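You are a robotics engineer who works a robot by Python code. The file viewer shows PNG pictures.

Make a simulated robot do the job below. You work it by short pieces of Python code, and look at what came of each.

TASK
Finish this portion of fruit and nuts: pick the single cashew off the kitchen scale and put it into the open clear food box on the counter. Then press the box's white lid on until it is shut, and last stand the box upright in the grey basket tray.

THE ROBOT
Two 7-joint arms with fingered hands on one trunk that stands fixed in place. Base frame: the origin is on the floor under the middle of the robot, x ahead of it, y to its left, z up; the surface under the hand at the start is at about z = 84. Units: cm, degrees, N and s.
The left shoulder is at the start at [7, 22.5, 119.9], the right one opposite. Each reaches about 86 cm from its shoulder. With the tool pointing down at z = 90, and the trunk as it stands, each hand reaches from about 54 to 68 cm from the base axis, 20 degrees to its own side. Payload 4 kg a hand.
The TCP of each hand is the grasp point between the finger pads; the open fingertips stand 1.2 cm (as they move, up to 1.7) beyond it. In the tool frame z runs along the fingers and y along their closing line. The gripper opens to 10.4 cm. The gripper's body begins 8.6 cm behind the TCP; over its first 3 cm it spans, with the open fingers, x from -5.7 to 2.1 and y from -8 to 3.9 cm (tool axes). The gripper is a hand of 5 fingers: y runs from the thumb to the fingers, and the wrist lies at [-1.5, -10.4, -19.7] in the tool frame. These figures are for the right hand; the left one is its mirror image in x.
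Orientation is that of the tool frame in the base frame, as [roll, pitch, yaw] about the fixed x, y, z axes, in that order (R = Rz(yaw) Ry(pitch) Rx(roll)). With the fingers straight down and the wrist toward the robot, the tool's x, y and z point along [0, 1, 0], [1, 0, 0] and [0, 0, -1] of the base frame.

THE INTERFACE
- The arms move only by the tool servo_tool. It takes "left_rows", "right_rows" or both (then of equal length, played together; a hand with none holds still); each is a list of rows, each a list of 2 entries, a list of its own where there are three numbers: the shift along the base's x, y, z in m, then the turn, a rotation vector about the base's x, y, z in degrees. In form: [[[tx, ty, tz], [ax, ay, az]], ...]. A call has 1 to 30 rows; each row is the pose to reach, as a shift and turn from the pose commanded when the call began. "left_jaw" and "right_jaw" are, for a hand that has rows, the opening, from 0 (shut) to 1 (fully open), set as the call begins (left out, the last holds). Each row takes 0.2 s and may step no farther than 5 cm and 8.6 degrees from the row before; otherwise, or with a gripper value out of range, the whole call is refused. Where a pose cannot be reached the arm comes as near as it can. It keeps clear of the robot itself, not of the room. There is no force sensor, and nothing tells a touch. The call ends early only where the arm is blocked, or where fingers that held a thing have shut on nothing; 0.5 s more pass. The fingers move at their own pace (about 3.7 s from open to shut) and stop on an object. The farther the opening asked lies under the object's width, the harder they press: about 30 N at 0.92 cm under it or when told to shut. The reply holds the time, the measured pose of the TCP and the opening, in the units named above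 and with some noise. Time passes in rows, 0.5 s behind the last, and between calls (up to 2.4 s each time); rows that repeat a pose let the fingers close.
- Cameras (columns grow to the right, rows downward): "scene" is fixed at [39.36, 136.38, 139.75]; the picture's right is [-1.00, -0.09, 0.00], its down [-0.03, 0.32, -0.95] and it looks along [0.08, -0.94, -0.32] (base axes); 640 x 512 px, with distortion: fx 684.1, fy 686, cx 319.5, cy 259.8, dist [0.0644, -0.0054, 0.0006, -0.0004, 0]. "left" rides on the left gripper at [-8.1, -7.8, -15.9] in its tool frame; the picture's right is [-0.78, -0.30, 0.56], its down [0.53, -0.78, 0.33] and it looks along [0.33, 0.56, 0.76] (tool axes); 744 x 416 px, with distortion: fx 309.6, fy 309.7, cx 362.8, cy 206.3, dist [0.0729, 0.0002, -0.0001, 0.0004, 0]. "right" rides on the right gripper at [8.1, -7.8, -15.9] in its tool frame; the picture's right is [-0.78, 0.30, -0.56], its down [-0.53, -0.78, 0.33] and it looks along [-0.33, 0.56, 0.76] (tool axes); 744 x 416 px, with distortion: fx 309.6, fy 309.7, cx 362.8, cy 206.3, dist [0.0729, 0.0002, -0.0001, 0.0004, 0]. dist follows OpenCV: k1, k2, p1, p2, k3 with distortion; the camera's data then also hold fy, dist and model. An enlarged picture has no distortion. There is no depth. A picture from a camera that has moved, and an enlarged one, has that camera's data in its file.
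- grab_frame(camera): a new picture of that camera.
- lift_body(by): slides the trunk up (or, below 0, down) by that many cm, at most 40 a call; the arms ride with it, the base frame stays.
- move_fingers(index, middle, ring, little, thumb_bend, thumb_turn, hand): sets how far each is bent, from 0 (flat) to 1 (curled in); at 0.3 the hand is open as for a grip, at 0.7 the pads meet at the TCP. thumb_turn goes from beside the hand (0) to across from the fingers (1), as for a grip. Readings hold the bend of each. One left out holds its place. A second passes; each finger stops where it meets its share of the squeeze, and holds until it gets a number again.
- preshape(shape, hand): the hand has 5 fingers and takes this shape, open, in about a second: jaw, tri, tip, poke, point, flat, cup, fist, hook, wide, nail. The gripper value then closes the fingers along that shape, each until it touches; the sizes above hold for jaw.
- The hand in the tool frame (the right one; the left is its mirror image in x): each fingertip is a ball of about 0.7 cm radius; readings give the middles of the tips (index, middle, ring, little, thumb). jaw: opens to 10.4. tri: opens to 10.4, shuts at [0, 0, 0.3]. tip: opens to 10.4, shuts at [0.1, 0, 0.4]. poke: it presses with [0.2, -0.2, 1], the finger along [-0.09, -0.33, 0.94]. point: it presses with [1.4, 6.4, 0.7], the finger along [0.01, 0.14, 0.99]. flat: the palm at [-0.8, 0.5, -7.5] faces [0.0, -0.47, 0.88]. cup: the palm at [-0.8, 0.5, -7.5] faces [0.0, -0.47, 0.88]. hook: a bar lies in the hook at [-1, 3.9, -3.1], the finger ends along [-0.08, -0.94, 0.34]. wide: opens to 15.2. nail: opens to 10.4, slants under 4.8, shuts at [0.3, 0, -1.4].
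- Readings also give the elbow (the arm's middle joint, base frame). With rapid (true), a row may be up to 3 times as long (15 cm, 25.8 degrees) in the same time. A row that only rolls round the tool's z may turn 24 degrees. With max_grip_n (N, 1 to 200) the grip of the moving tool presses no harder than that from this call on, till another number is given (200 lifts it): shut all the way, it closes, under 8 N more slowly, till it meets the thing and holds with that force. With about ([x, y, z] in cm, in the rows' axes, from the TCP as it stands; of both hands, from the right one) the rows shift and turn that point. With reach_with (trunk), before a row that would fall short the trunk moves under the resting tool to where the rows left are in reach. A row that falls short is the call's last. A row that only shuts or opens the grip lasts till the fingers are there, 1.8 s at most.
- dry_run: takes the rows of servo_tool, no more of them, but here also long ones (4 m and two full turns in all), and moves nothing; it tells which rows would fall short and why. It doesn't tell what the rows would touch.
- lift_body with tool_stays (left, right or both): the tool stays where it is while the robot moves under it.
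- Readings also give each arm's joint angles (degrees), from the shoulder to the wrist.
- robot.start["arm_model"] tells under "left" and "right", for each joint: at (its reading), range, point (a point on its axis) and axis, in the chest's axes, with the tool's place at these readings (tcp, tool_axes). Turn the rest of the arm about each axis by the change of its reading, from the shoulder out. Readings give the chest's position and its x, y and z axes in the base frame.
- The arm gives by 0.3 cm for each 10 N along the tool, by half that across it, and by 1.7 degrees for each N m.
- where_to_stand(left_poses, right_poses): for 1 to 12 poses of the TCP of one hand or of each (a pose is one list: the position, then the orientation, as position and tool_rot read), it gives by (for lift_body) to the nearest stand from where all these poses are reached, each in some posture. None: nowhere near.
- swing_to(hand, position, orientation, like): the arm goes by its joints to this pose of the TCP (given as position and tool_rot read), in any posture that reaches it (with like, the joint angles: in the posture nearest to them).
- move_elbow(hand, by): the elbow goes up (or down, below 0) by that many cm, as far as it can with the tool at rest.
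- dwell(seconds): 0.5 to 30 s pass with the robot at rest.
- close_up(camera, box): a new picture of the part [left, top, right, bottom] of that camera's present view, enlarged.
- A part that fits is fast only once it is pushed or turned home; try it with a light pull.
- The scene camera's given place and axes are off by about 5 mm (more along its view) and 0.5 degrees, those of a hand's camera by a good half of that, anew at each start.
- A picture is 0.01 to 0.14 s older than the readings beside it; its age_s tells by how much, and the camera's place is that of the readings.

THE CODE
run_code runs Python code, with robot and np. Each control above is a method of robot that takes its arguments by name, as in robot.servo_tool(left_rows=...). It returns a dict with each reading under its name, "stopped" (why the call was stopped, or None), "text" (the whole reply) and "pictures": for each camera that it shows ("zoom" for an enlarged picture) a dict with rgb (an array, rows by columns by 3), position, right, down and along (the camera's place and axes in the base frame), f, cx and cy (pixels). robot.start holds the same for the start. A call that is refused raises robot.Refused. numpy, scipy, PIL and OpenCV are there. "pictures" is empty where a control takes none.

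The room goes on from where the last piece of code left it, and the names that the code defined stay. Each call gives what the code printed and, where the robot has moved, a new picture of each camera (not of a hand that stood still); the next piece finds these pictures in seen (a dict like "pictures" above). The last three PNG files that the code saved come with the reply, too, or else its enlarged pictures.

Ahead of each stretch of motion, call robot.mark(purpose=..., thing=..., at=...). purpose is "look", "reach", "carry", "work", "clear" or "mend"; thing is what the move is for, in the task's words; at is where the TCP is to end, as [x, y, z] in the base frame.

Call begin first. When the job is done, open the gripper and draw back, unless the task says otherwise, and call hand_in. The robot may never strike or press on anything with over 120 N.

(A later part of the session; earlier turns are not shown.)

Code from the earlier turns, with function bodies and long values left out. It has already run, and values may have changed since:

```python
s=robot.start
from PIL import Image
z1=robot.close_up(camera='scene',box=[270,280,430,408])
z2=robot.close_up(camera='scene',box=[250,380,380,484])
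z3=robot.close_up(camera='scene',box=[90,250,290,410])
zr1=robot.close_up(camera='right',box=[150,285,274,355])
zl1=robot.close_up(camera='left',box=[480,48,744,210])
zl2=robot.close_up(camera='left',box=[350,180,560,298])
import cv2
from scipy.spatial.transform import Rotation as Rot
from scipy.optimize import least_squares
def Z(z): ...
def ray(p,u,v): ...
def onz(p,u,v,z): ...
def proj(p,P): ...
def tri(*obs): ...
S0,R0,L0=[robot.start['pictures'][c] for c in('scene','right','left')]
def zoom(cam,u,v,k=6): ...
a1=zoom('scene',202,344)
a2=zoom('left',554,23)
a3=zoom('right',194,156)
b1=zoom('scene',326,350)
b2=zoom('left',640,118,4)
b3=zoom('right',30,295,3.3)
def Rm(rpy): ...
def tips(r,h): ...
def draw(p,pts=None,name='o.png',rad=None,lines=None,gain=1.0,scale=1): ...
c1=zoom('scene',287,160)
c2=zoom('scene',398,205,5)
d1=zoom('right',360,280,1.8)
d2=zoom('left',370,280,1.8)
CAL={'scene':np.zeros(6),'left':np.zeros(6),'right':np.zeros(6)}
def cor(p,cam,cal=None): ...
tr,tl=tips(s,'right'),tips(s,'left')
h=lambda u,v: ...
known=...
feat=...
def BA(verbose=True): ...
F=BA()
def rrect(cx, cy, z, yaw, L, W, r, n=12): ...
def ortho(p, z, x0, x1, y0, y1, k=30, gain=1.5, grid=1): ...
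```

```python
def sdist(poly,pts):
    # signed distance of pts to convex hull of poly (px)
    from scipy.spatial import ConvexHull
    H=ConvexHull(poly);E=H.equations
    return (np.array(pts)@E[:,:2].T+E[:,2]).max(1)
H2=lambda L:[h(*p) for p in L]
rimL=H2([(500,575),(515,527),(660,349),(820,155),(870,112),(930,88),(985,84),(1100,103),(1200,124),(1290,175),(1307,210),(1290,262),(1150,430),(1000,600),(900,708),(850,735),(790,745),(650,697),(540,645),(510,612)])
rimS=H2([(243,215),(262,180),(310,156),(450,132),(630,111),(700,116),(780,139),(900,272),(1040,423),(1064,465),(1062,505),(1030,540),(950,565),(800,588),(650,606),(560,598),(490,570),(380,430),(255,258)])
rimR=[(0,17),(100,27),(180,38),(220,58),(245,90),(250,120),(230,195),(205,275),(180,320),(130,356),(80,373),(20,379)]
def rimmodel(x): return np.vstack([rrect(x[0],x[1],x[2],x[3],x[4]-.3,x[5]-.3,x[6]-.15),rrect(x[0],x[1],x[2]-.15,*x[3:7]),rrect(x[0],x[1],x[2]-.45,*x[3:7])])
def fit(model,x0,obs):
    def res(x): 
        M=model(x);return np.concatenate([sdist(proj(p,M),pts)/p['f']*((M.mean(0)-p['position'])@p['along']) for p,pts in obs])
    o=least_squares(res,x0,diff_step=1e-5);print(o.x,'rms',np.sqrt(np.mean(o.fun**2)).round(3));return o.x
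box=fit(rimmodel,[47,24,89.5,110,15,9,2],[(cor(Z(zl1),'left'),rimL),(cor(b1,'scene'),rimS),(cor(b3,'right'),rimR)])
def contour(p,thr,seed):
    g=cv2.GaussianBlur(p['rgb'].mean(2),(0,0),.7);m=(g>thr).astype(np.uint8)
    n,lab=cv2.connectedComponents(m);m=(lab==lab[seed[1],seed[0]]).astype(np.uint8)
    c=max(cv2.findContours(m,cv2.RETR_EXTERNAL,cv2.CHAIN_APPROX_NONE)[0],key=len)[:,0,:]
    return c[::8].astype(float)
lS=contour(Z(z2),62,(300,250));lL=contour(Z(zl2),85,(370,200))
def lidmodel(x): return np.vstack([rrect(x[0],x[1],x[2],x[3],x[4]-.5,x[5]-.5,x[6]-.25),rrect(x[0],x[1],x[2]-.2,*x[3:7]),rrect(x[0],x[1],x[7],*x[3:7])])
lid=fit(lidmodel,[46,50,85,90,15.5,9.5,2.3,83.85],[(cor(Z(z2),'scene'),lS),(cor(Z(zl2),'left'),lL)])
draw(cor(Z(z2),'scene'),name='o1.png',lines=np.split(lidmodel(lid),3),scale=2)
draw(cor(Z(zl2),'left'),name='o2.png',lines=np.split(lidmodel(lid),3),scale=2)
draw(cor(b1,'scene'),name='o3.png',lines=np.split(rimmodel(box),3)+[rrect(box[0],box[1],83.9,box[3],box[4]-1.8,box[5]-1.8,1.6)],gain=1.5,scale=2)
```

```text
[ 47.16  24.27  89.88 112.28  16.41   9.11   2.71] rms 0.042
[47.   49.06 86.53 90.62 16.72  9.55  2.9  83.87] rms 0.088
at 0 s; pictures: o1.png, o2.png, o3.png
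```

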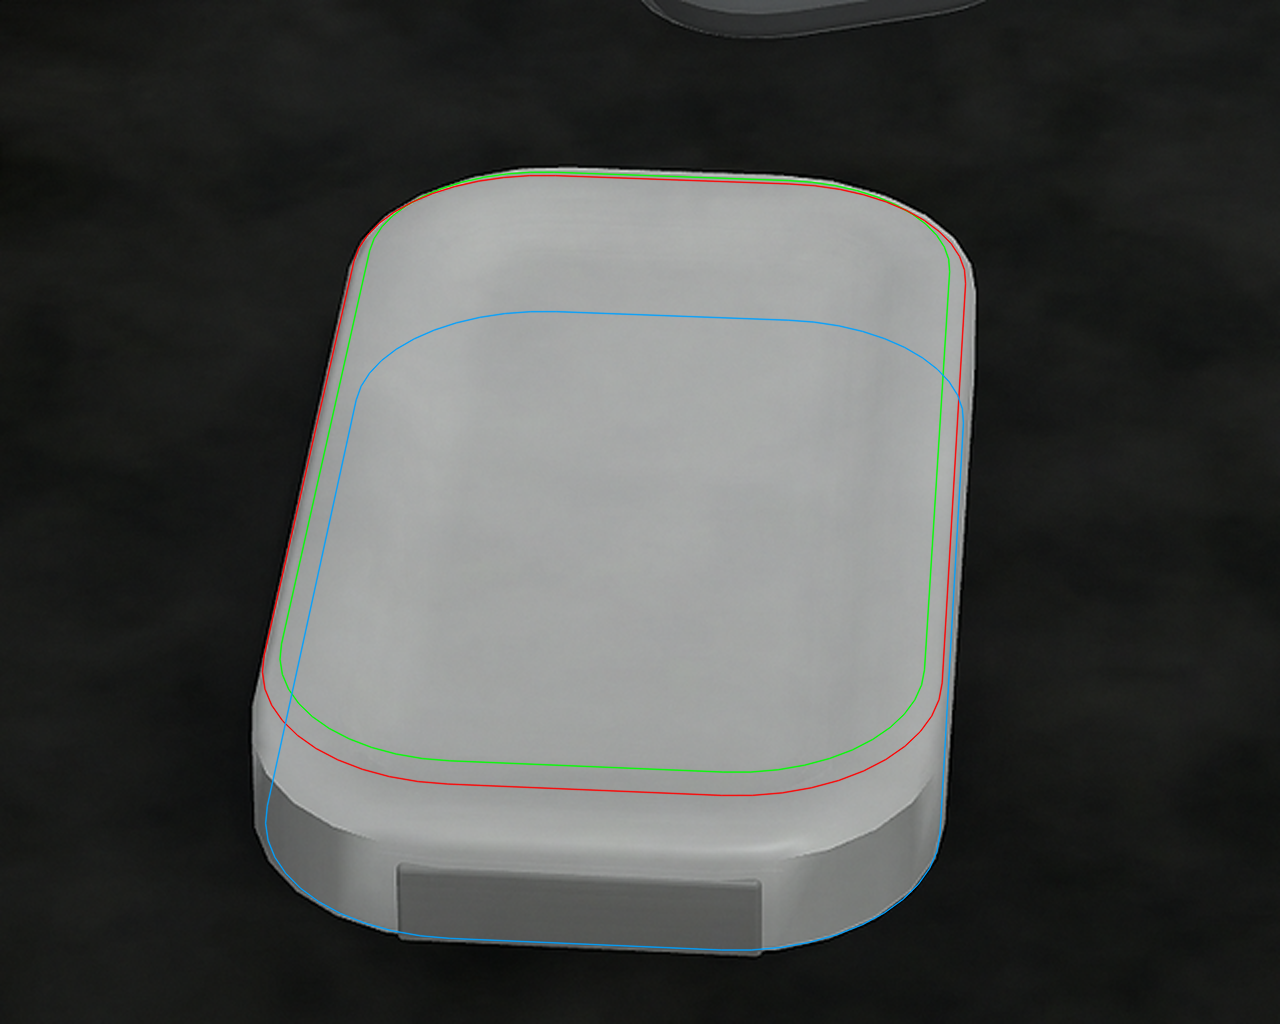

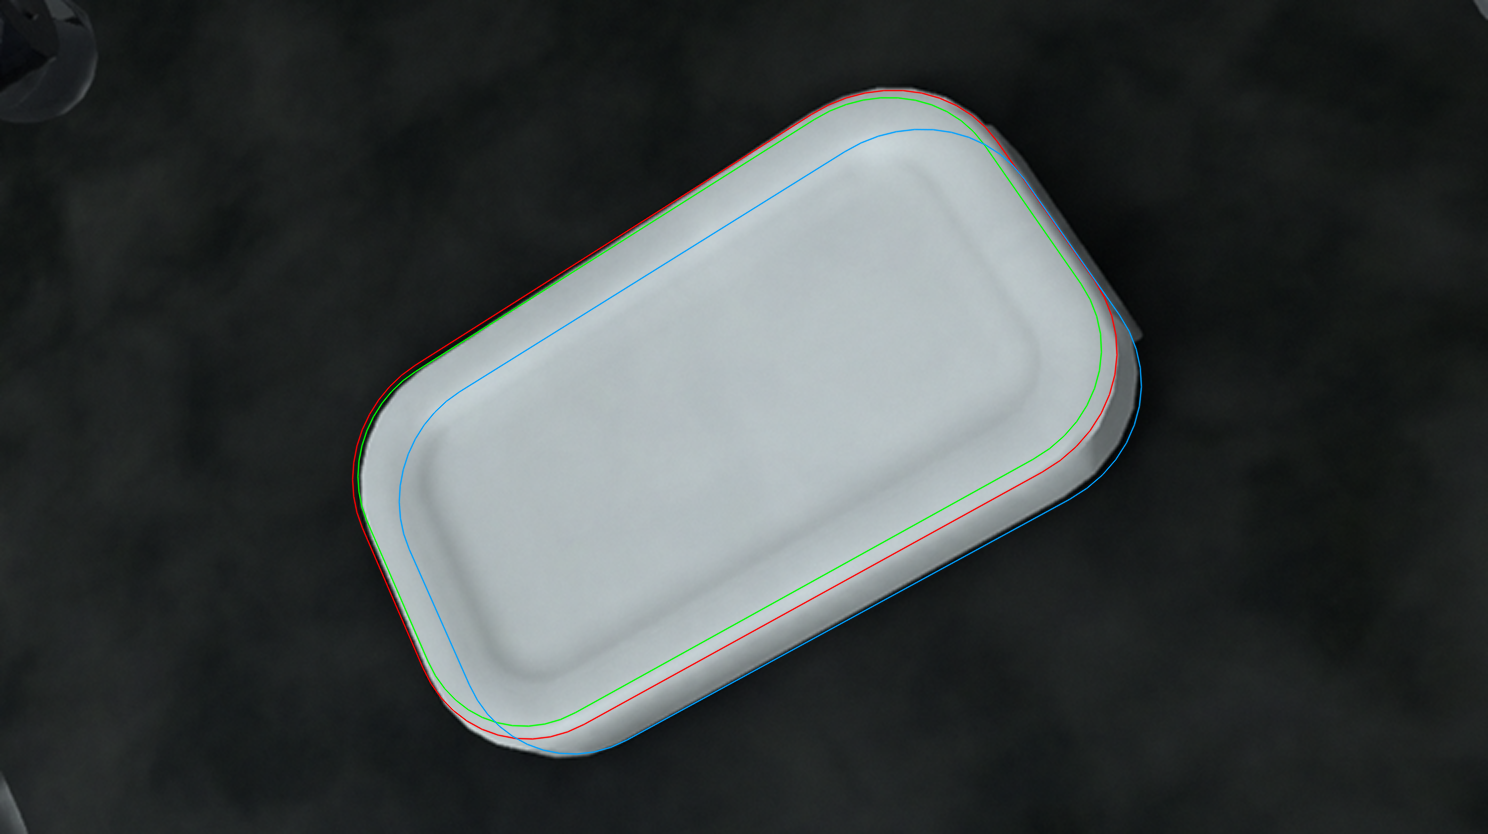

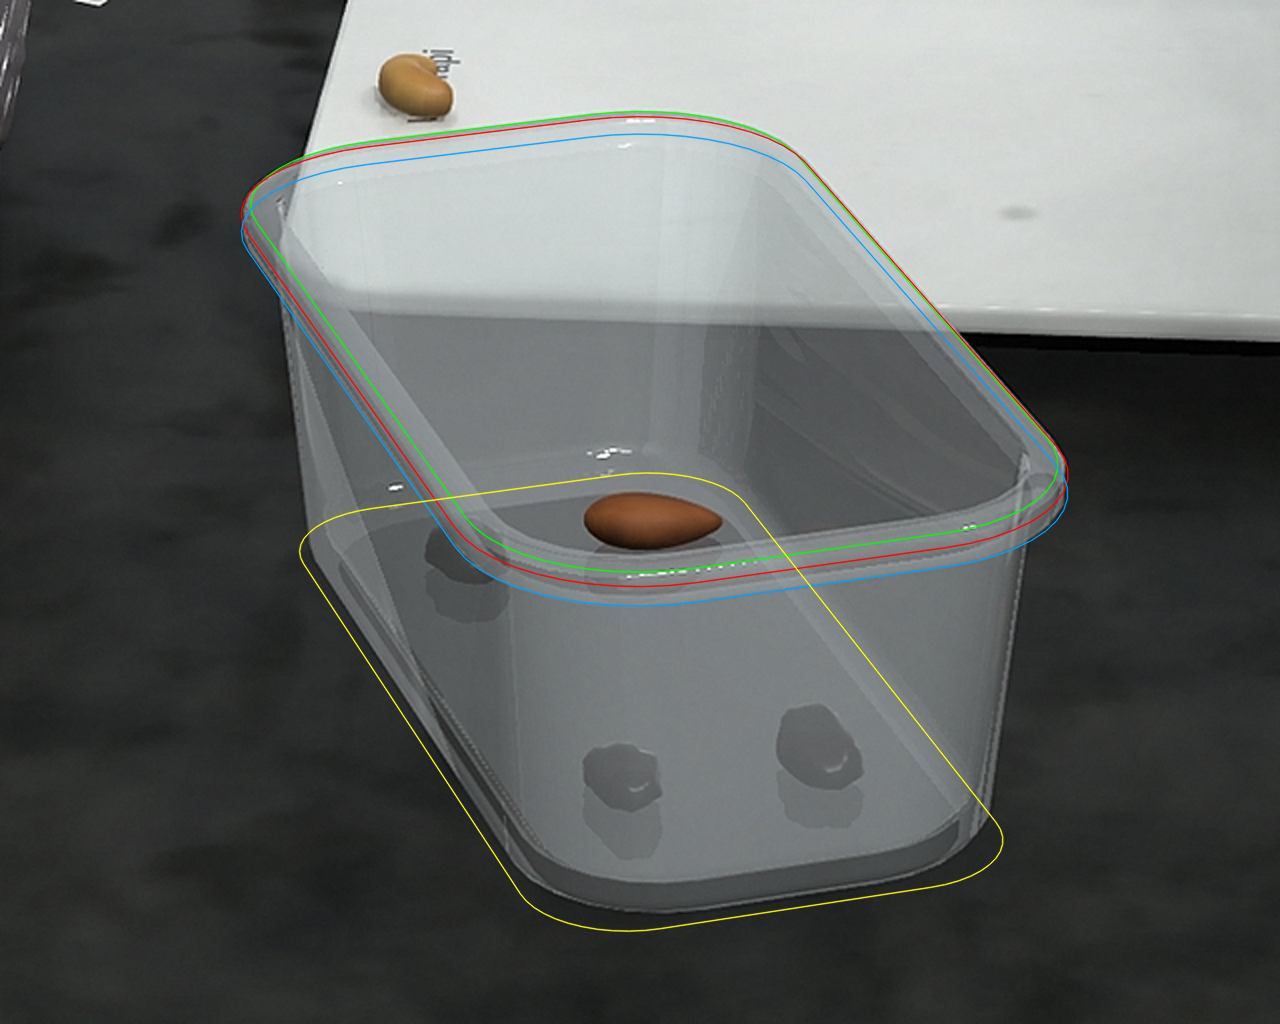

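```python
print('i dot',tri((cor(b1,'scene'),*h(427,52)),(cor(Z(zr1),'right'),391,258)))
print('W',tri((cor(b1,'scene'),*h(409,121)),(cor(Z(zr1),'right'),237,193)))
trS=[(36,303),(120,212),(208,121),(250,107),(560,117),(595,137),(560,225),(510,320),(450,339),(100,325),(50,318)]
trL=[(426,37),(450,77),(478,110),(490,111),(560,68),(640,13),(440,15)]
trR=[(0,148),(120,208),(250,272),(275,262),(335,155),(325,132),(240,65),(170,10)]
def trmodel(x): return rrect(*x)
tray=fit(trmodel,[71,15,90,90,33,24,3],[(cor(Z(z3),'scene'),trS),(cor(L0,'left'),trL),(cor(R0,'right'),trR)])
print('wall',onz(cor(L0,'left'),380,84,83.85),onz(cor(R0,'right'),355,160,83.85),'edge',onz(cor(L0,'left'),600,320,83.85))
r=robot.dry_run(right_rows=[[[-.036,.034,-.20],[0,0,14]],[[-.036,.034,-.285],[0,0,14]],[[-.036,.034,-.2],[0,0,14]],[[-.089,.22,-.2],[0,0,30]],[[-.089,.22,-.26],[0,0,30]]]);print(r['text'])
r=robot.dry_run(right_rows=[[[-.036,.034,-.20],[0,0,14]],[[-.089,.22,-.2],[0,0,70]],[[-.089,.22,-.27],[0,0,70]]]);print(r['text'])
r=robot.dry_run(right_rows=[[[-.036,.034,-.20],[0,0,14]],[[-.089,.22,-.2],[0,0,110]],[[-.089,.22,-.27],[0,0,110]]]);print(r['text'])
r=robot.dry_run(left_rows=[[[.115,0,-.22],[0,0,0]],[[.115,0,-.32],[0,0,0]],[[.115,0,-.22],[0,0,0]],[[.115,-.24,-.22],[0,0,22]],[[.115,-.24,-.29],[0,0,22]],[[.115,-.24,-.19],[0,0,22]],[[.33,-.28,-.19],[0,0,0]],[[.33,-.28,-.29],[0,0,0]]]);print(r['text'])
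```

```text
i dot (array([52.43,  3.35, 85.63]), [0.04, 0.04])
W (array([52.41,  6.63, 85.68]), [0.02, 0.02])
[71.88 18.05 90.04 88.67 33.43 26.03  3.62] rms 0.103
wall [89.22 46.26 83.85] [89.3  -4.36 83.85] edge [30.25 38.57 83.85]
every row is in reach
right fingertips at the last pose, as now bent (base frame): [[51.9, 27.4, 87.2], [52.8, 26.0, 87.1], [53.7, 24.5, 87.5], [54.3, 23.1, 89.4], [42.1, 21.0, 87.3]]
every row is in reach
right fingertips at the last pose, as now bent (base frame): [[48.6, 29.6, 86.2], [50.2, 29.2, 86.1], [51.8, 28.6, 86.5], [53.2, 27.9, 88.4], [45.2, 18.4, 86.3]]
right hand would fall short: row 2, 3 (row 2: joint 7 at its end (1 is at the shoulder); short by 7.3 cm and 36.0 degrees; another posture of the arm reaches the last pose; with reach_with the robot looks for a place from which the rows are in reach)
right fingertips at the last pose, as now bent (base frame): [[44.6, 29.2, 86.2], [46.2, 29.9, 86.1], [47.8, 30.5, 86.5], [49.3, 30.8, 88.4], [49.2, 18.4, 86.3]]
every row is in reach
left fingertips at the last pose, as now bent (base frame): [[74.3, 19.5, 87.3], [74.4, 21.2, 87.2], [74.5, 22.9, 87.6], [74.2, 24.4, 89.5], [62.6, 20.1, 87.4]]
at 0 s; pictures: scene
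```

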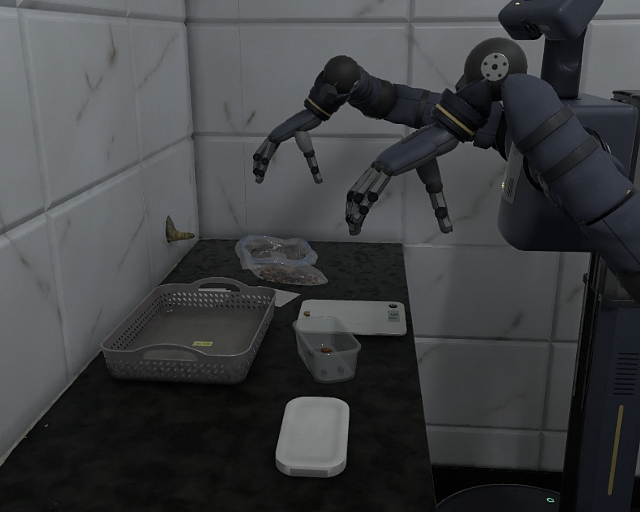

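```python
from scipy.spatial.transform import Slerp
from scipy.interpolate import PchipInterpolator
CMD={hd:[np.array(s[hd+'_position'],float),Rot.from_euler('xyz',[180,0,90],degrees=True)] for hd in('left','right')}
def RZ(yaw): return Rot.from_euler('xyz',[180,0,yaw],degrees=True)
def path(hd,wps,step=3.0,astep=6.0,n=None,ease=True):
    p0,R0_=CMD[hd];P=[p0];V=[np.zeros(3)]
    for p,R in wps:
        P.append(np.array(p,float));V.append(V[-1] if R is None else (R*R0_.inv()).as_rotvec(degrees=True))
    P=np.array(P);V=np.array(V)
    d=np.maximum(np.maximum(np.linalg.norm(np.diff(P,axis=0),axis=1)/step,np.linalg.norm(np.diff(V,axis=0),axis=1)/astep),1e-3)
    t=np.r_[0,np.cumsum(d)]
    n=n or max(1,int(np.ceil(t[-1]*(1.25 if ease else 1))))
    u=np.arange(1,n+1)/n
    if ease: u=.5*u+.5*(3*u*u-2*u**3)
    f=PchipInterpolator(t,np.hstack([P-p0,V]))(u*t[-1])
    return [[(r[:3]/100).tolist(),r[3:].tolist()] for r in f]
def show(r,hds):
    print('t',r['t'],'stopped',r['stopped'])
    for hd in hds:
        print(hd,'pos',r[hd+'_position'],'cmd',CMD[hd][0],'rot',r[hd+'_tool_rot'],'gap',r[hd+'_finger_gap'],'bend',r[hd+'_bend'])
        print(' tips tool',r[hd+'_fingertips']);print(' tips base',tips(r,hd).round(2).tolist());print(' joints',r[hd+'_joint angles'],'elbow',r[hd+'_elbow'],'chest',r['chest position'])
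def go(left=None,right=None,**kw):
    global last
    rows={k:v for k,v in(('left',left),('right',right)) if v is not None}
    n=max(len(v) for v in rows.values())
    rows={k:v+[v[-1]]*(n-len(v)) for k,v in rows.items()}
    r=robot.servo_tool(**{k+'_rows':v for k,v in rows.items()},**kw)
    for k,v in rows.items():
        CMD[k]=[CMD[k][0]+np.array(v[-1][0])*100,Rot.from_rotvec(v[-1][1],degrees=True)*CMD[k][1]]
    last=r;show(r,rows)
    if r['stopped']: print(r['text'])
    return r
HOLD=[[[0,0,0],[0,0,0]]]
cas=np.array([52.45,5.6,85.63])
Rg=RZ(104)
g=cas-Rg.apply([0.3,0,0])
robot.mark(purpose='reach',thing='cashew',at=[g[0],g[1],85.3])
r=robot.preshape(shape='nail',hand='right')
r=go(right=path('right',[([g[0],g[1],89.5],Rg)],n=14),right_jaw=2.25/10.4)
print(r['text'])
```

```text
t 4.1 stopped None
right pos [52.42, 5.4, 89.6] cmd [52.52  5.31 89.5 ] rot [-179.9, 0.1, 104.1] gap 2.16 bend [0.72, 0.93, 0.95, 0.96, 0.5, 1.0]
 tips tool [[0.28, 1.84, -1.34], [-0.9, -0.46, -4.71], [-2.56, -0.66, -5.47], [-3.63, -0.83, -6.18], [0.2, -1.89, -1.56]]
 tips base [[54.14, 6.12, 90.94], [52.2, 4.43, 94.31], [52.41, 2.77, 95.08], [52.51, 1.69, 95.79], [50.54, 5.14, 91.16]]
 joints [80.2, 14.9, -97.7, 100.0, -138.1, 73.0, -99.2] elbow [39.2, -29.01, 114.01] chest [-0.01, -0.1, 119.96]
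t: 4.1
left_position: [35.55, 48.21, 116.54]
left_tool_rot: [-180.0, 0.1, 89.9]
left_finger_gap: 10.37
left_shape: jaw
left_bend: [0.3, 0.3, 0.3, 0.3, 0.3, 0.97]
left_fingertips: [[-0.56, 5.77, 0.26], [1.07, 5.93, 0.4], [2.87, 5.94, 0.04], [4.26, 5.64, -1.91], [-0.03, -5.89, 0.22]]
left_joint angles: [-23.3, 74.6, 70.4, 117.9, 87.6, -101.7, 13.5]
left_elbow: [4.87, 54.88, 113.07]
right_position: [52.42, 5.4, 89.6]
right_tool_rot: [-179.9, 0.1, 104.1]
right_finger_gap: 2.16
right_shape: nail
right_bend: [0.72, 0.93, 0.95, 0.96, 0.5, 1.0]
right_fingertips: [[0.28, 1.84, -1.34], [-0.9, -0.46, -4.71], [-2.56, -0.66, -5.47], [-3.63, -0.83, -6.18], [0.2, -1.89, -1.56]]
right_joint angles: [80.2, 14.9, -97.7, 100.0, -138.1, 73.0, -99.2]
right_elbow: [39.2, -29.01, 114.01]
right joints allow a turn about the tool's z of: [120.0, -50.0]
trunk travel left (down, up): [-69.4, 24.6]
chest position: [-0.01, -0.1, 119.96]
chest axes: [[1.0, 0.0, -0.0001], [0.0, 1.0, -0.0001], [0.0001, 0.0001, 1.0]]
at 4 s; pictures: scene, right
```

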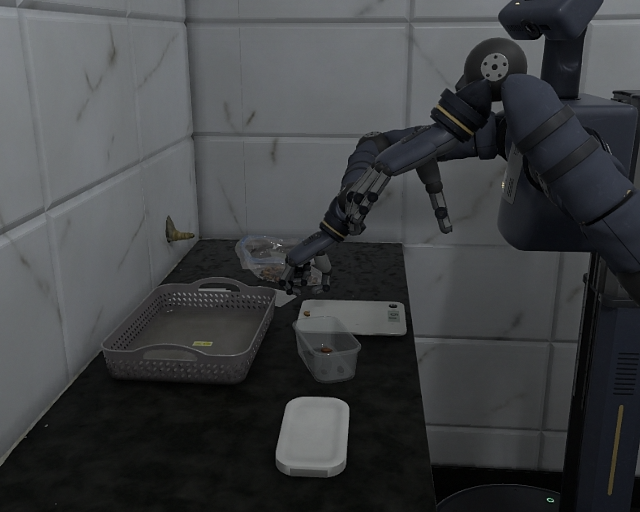

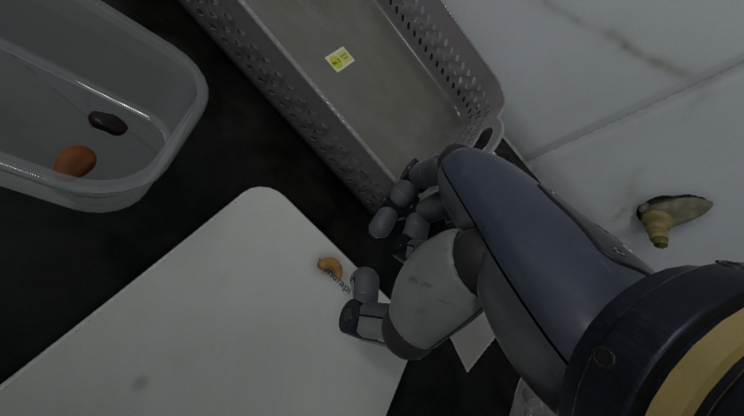

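```python
r1=last
e1=zoom('scene',307,290);e2=zoom('right',360,255,3);e3=zoom('right',340,60)
draw(cor(e1,'scene'),tips(r1,'right')[[0,4]],'o1.png',0.7,gain=1.7,scale=2)
draw(cor(e2,'right'),np.vstack([tips(r1,'right')[[0,4]],F['cas']]),'o2.png',0.7,gain=1.8,scale=2)
draw(cor(e3,'right'),[F[k] for k in('l1','l2','l3','l4')],'o3.png',gain=1.2)
```

```text
at 4 s; pictures: o1.png, o2.png, o3.png
```

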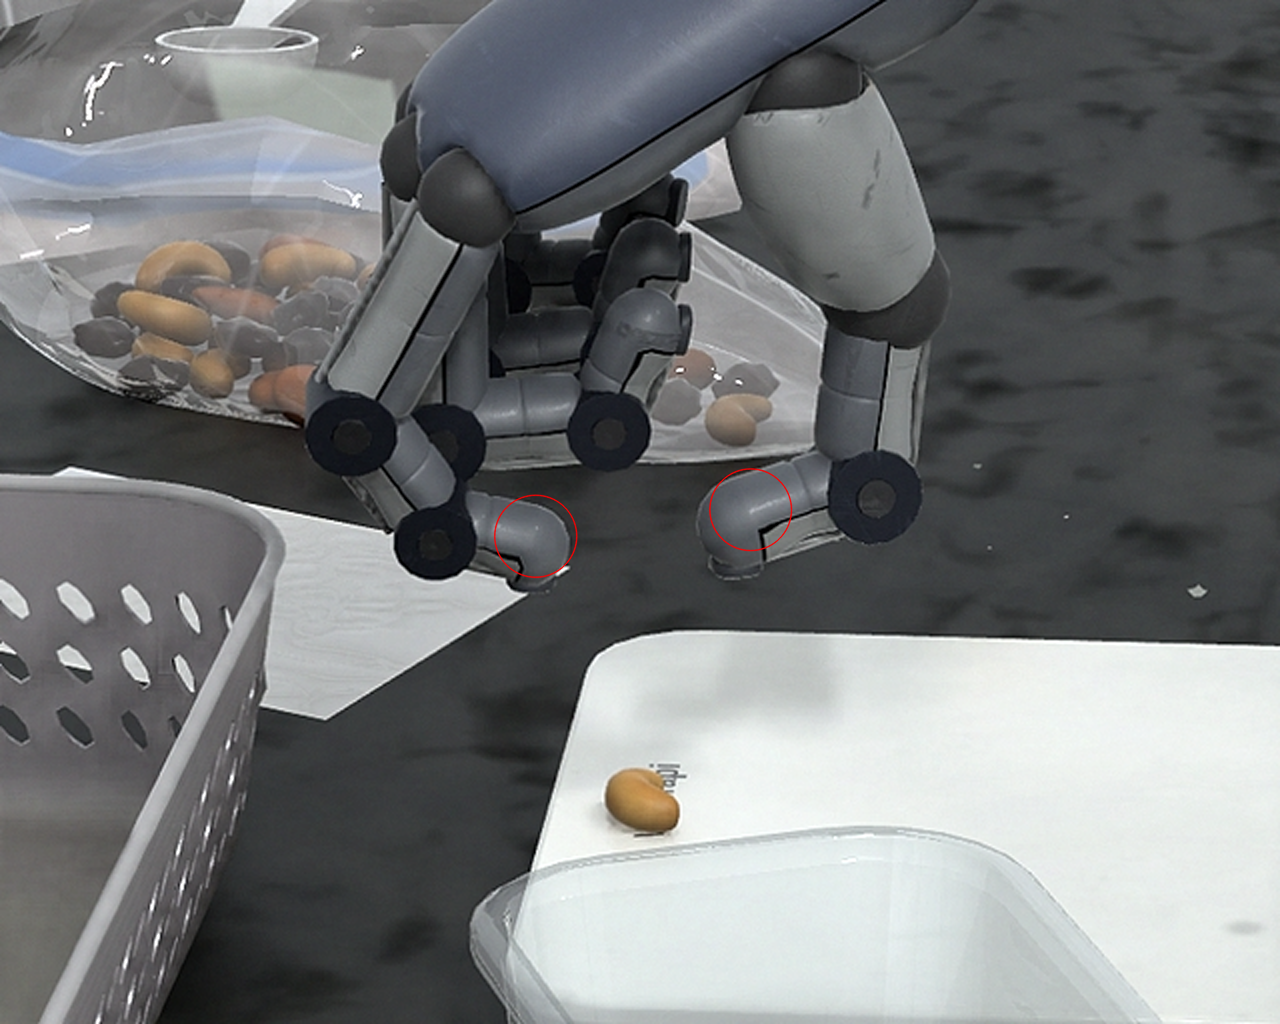

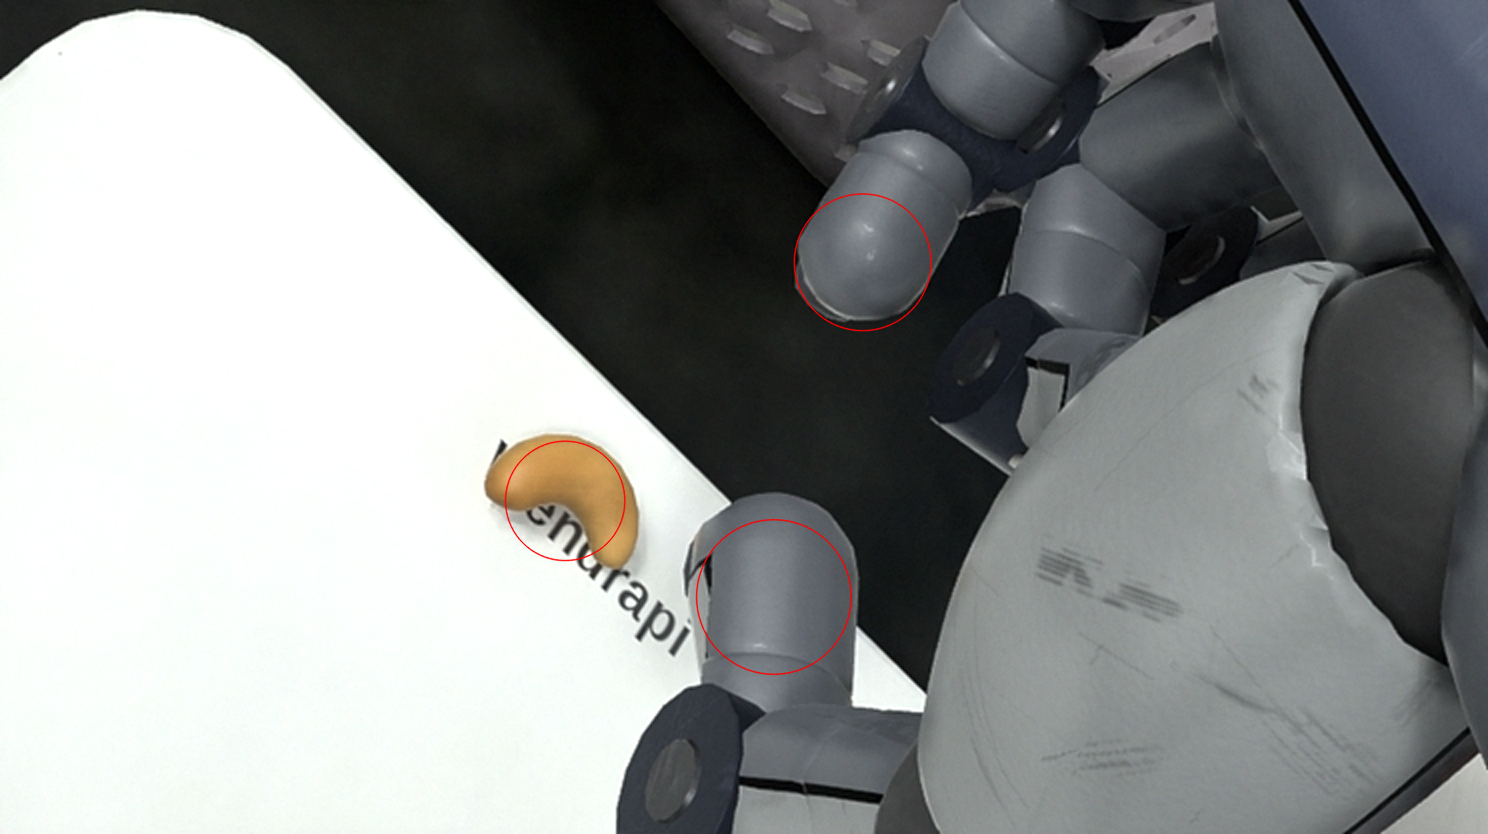

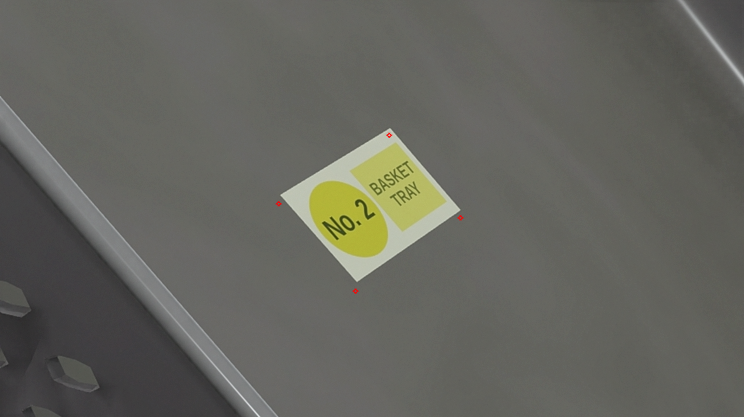

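```python
t1=tips(r1,'right')
known+=[('scene',e1,t1[0],h(531,541),3),('scene',e1,t1[4],h(739,521),3),('right',e2,t1[0],h(864,257),3),('right',e2,t1[4],h(776,575),4)]
for k,uv in zip(('l1','l2','l3','l4'),((280,195),(357,282),(390,127),(462,209))): feat[k].append(('right',e3,uv,3))
feat['idot']=[('scene',b1,h(427,52),2),('right',Z(zr1),(391,258),2),('right',e2,h(693,624),2)]
feat['W']=[('scene',b1,h(409,121),2),('right',Z(zr1),(237,193),2),('right',e2,h(501,439),2)]
feat['cas'].append(('right',e2,h(569,492),4))
F=BA()
Image.fromarray(np.hstack([ortho(cor(Z(zr1),'right'),F['idot'][2]+.4,50,55,3,8,k=120,grid=.5),ortho(cor(e2,'right'),F['idot'][2]+.4,50,55,3,8,k=120,grid=.5)])).save('o1.png')
tray=fit(trmodel,tray,[(cor(Z(z3),'scene'),trS),(cor(L0,'left'),trL),(cor(R0,'right'),trR)])
draw(cor(seen['right'],'right'),name='o2.png',lines=[rrect(*tray)]+np.split(rimmodel(box),3),gain=2,scale=2)
o,d=ray(cor(e1,'scene'),*h(305,432));print('knuckle',o+d*(7.6-o[1])/d[1])
```

```text
{'scene': array([ 0.22, -0.24,  0.28,  0.61,  0.4 ,  0.09]), 'left': array([-0.14,  0.04,  0.3 , -0.15, -0.01,  0.02]), 'right': array([-0.34,  0.24, -0.23,  0.  , -0.4 ,  0.09])} 13.35626239644552
[ 0.44 -0.47  0.28  1.23  0.81  0.17 -0.48  0.14  1.   -0.51 -0.02  0.05 -1.14  0.81 -0.78  0.01 -1.33  0.31 -1.01  0.14  0.25  0.81  0.49 -0.4
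 -0.57  0.6   0.16 -0.17  0.12 -0.52  0.37  0.21 -0.03 -1.9  -0.72  0.47  0.43 -0.59  0.08  0.65 -0.14 -0.1   0.19  0.36  1.46 -0.72  0.14 -0.33
  0.09  1.56 -0.35 -0.25  0.24  0.09  0.06  0.05 -0.36 -0.02  0.17 -0.14 -0.07  0.1   0.33 -0.2  -0.33  0.06 -0.31 -0.22  0.34  0.2  -0.01 -0.01
 -0.18 -0.04  0.2  -0.11 -0.17  0.05  0.32 -0.16 -0.31  0.08 -0.06  0.16  0.26 -0.11 -0.15 -0.21  0.29 -0.07 -0.37 -0.13  0.1   0.3   0.02  0.01
 -0.01 -0.02  0.4   0.18 -0.21 -0.51 -0.28 -0.09  0.08  0.25 -0.2  -0.12  0.29  0.07  0.08 -0.18 -0.5   0.14 -0.32  0.16  0.36  0.15 -0.22  0.01
 -0.41 -0.3   0.36  0.55]
l1 [69.43 18.58 84.21] [0.08 0.07 0.08]
l2 [69.45 16.73 84.19] [0.08 0.07 0.08]
l3 [73.02 18.59 84.22] [0.09 0.08 0.08]
l4 [73.05 16.74 84.2 ] [0.09 0.08 0.08]
alm [47.24 19.95 84.8 ] [0.06 0.07 0.09]
r3 [50.   21.17 84.74] [0.07 0.07 0.12]
r1 [47.03 28.59 84.8 ] [0.08 0.1  0.11]
r2 [44.2  27.54 84.86] [0.07 0.11 0.11]
cas [52.31  5.84 86.16] [0.08 0.08 0.13]
pap [58.94 -2.65 84.09] [0.09 0.12 0.16]
idot [52.37  3.48 85.82] [0.06 0.06 0.1 ]
W [52.34  6.75 85.89] [0.06 0.06 0.1 ]
[71.73 18.11 90.21 88.68 33.35 25.95  3.63] rms 0.102
knuckle [57.79  7.6  93.37]
at 4 s; pictures: o1.png, o2.png
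```

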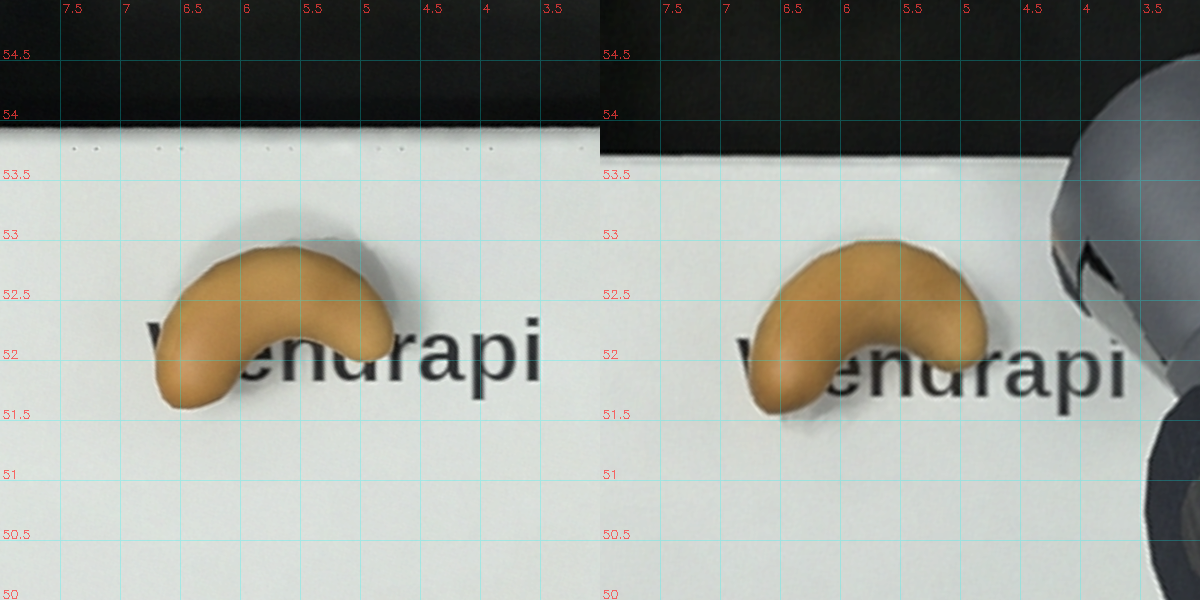

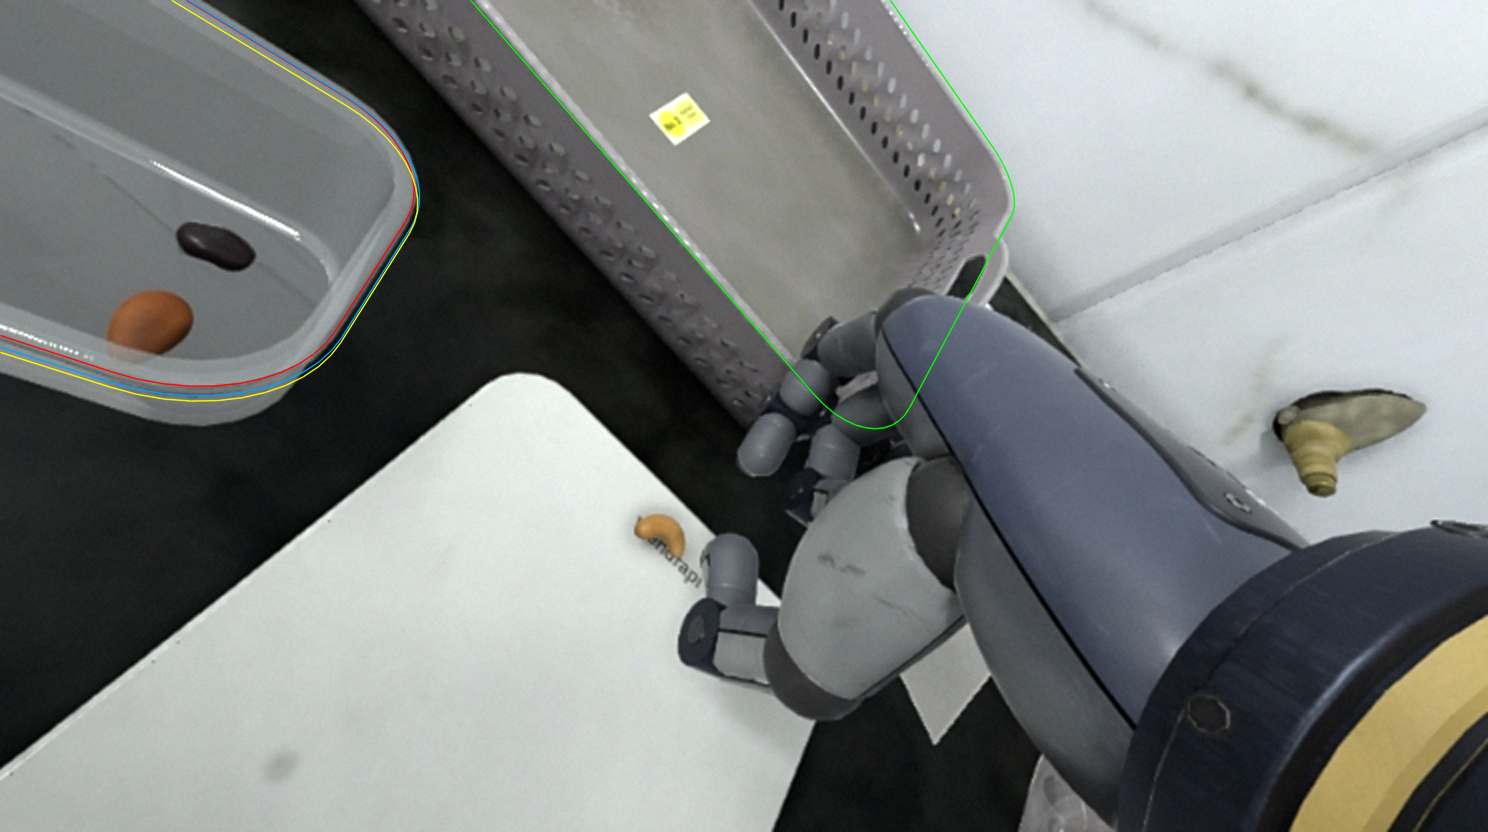

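```python
CMD['right'][0]=np.array(r1['right_position'])
r2=go(right=path('right',[(CMD['right'][0]+[-.12,.07,-4.22],None)],n=5))
f1=zoom('scene',307,305);f2=zoom('right',365,250,4)
draw(cor(f1,'scene'),tips(r2,'right')[[0,4]],'o1.png',gain=1.5,scale=2)
draw(cor(f2,'right'),tips(r2,'right')[[0,4]],'o2.png',gain=1.6,scale=2)
```

```text
t 5.5 stopped None
right pos [52.39, 5.43, 85.27] cmd [52.3   5.47 85.38] rot [-179.9, 0.1, 104.1] gap 2.16 bend [0.72, 0.93, 0.95, 0.96, 0.5, 1.0]
 tips tool [[0.28, 1.84, -1.34], [-0.9, -0.46, -4.71], [-2.56, -0.66, -5.47], [-3.63, -0.83, -6.18], [0.2, -1.89, -1.56]]
 tips base [[54.11, 6.15, 86.61], [52.17, 4.46, 89.98], [52.38, 2.8, 90.75], [52.48, 1.72, 91.46], [50.51, 5.17, 86.83]]
 joints [75.7, 14.0, -99.7, 96.9, -143.0, 70.3, -98.3] elbow [38.35, -28.67, 111.64] chest [-0.01, -0.09, 119.92]
at 6 s; pictures: scene, right, o1.png, o2.png
```

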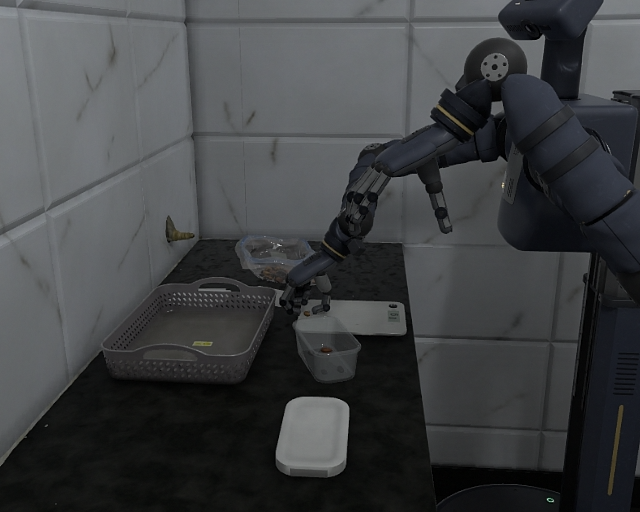

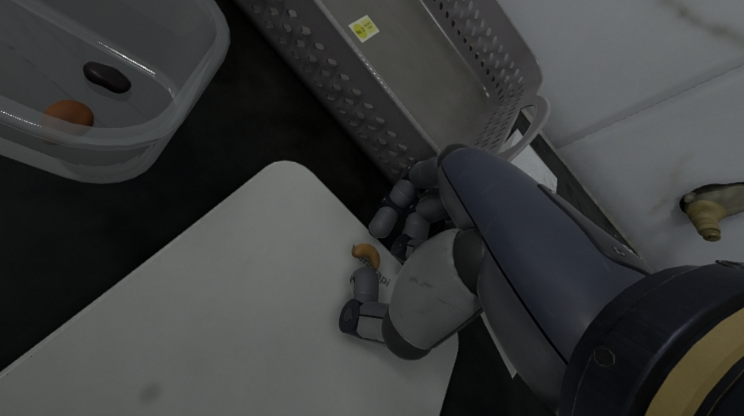

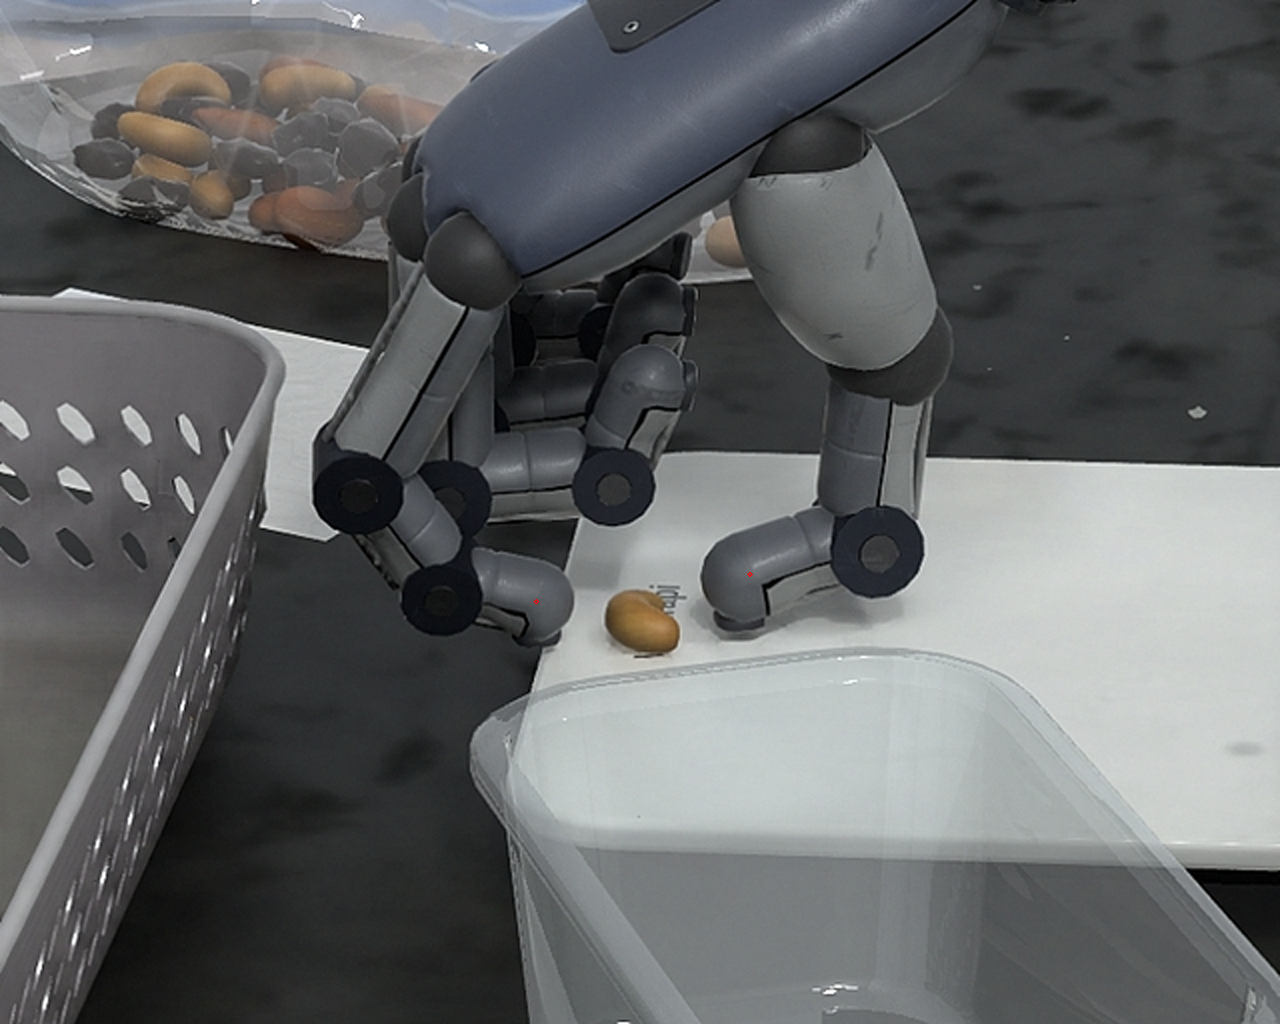

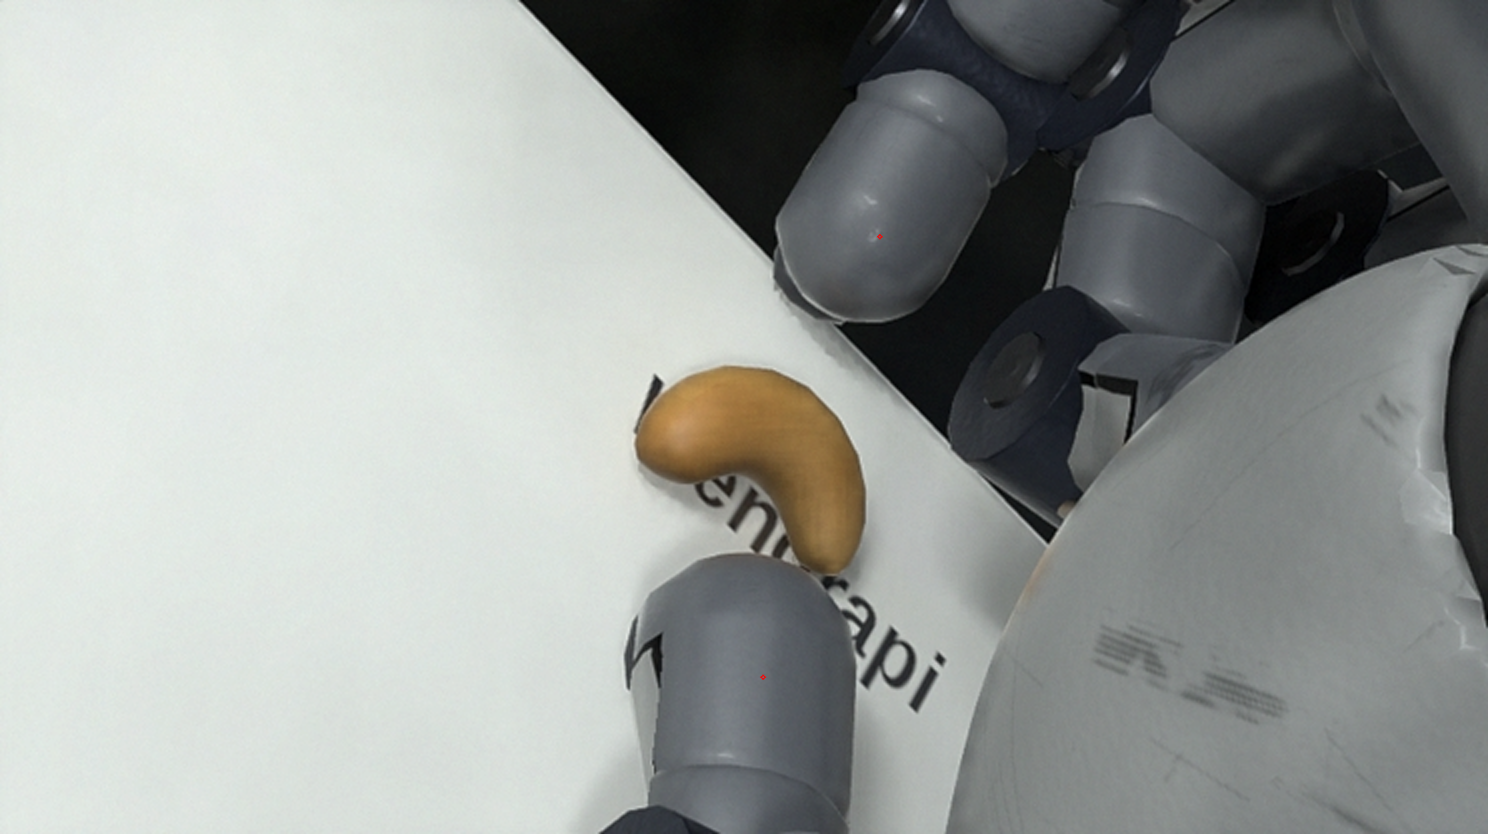

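```python
f3=zoom('scene',385,315)
```

```text
at 6 s; pictures: 033_zoom.png
```

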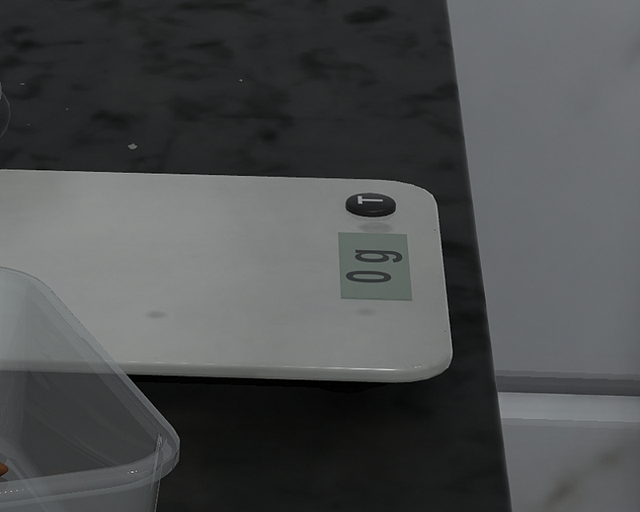

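```python
r3=go(right=[[[-.0015,0,-.001],[0,0,0]]]*7,right_jaw=0,max_grip_n=5)
f1=zoom('scene',307,305);f2=zoom('right',365,250,4)
```

```text
t 7.4 stopped None
right pos [52.24, 5.4, 85.17] cmd [52.15  5.47 85.28] rot [180.0, 0.1, 104.1] gap 0.21 bend [0.76, 0.98, 0.99, 1.0, 0.5, 1.0]
 tips tool [[0.41, 0.69, -1.4], [-0.94, -0.37, -5.39], [-2.44, -0.63, -6.12], [-3.66, -0.82, -6.68], [0.33, -1.19, -1.55]]
 tips base [[52.81, 5.97, 86.57], [52.11, 4.41, 90.56], [52.22, 2.89, 91.29], [52.33, 1.66, 91.86], [51.0, 5.43, 86.72]]
 joints [75.5, 14.2, -99.8, 97.3, -143.3, 70.4, -98.0] elbow [38.32, -28.62, 111.37] chest [-0.01, -0.1, 119.92]
at 7 s; pictures: scene, right, 035_zoom.png, 036_zoom.png
```

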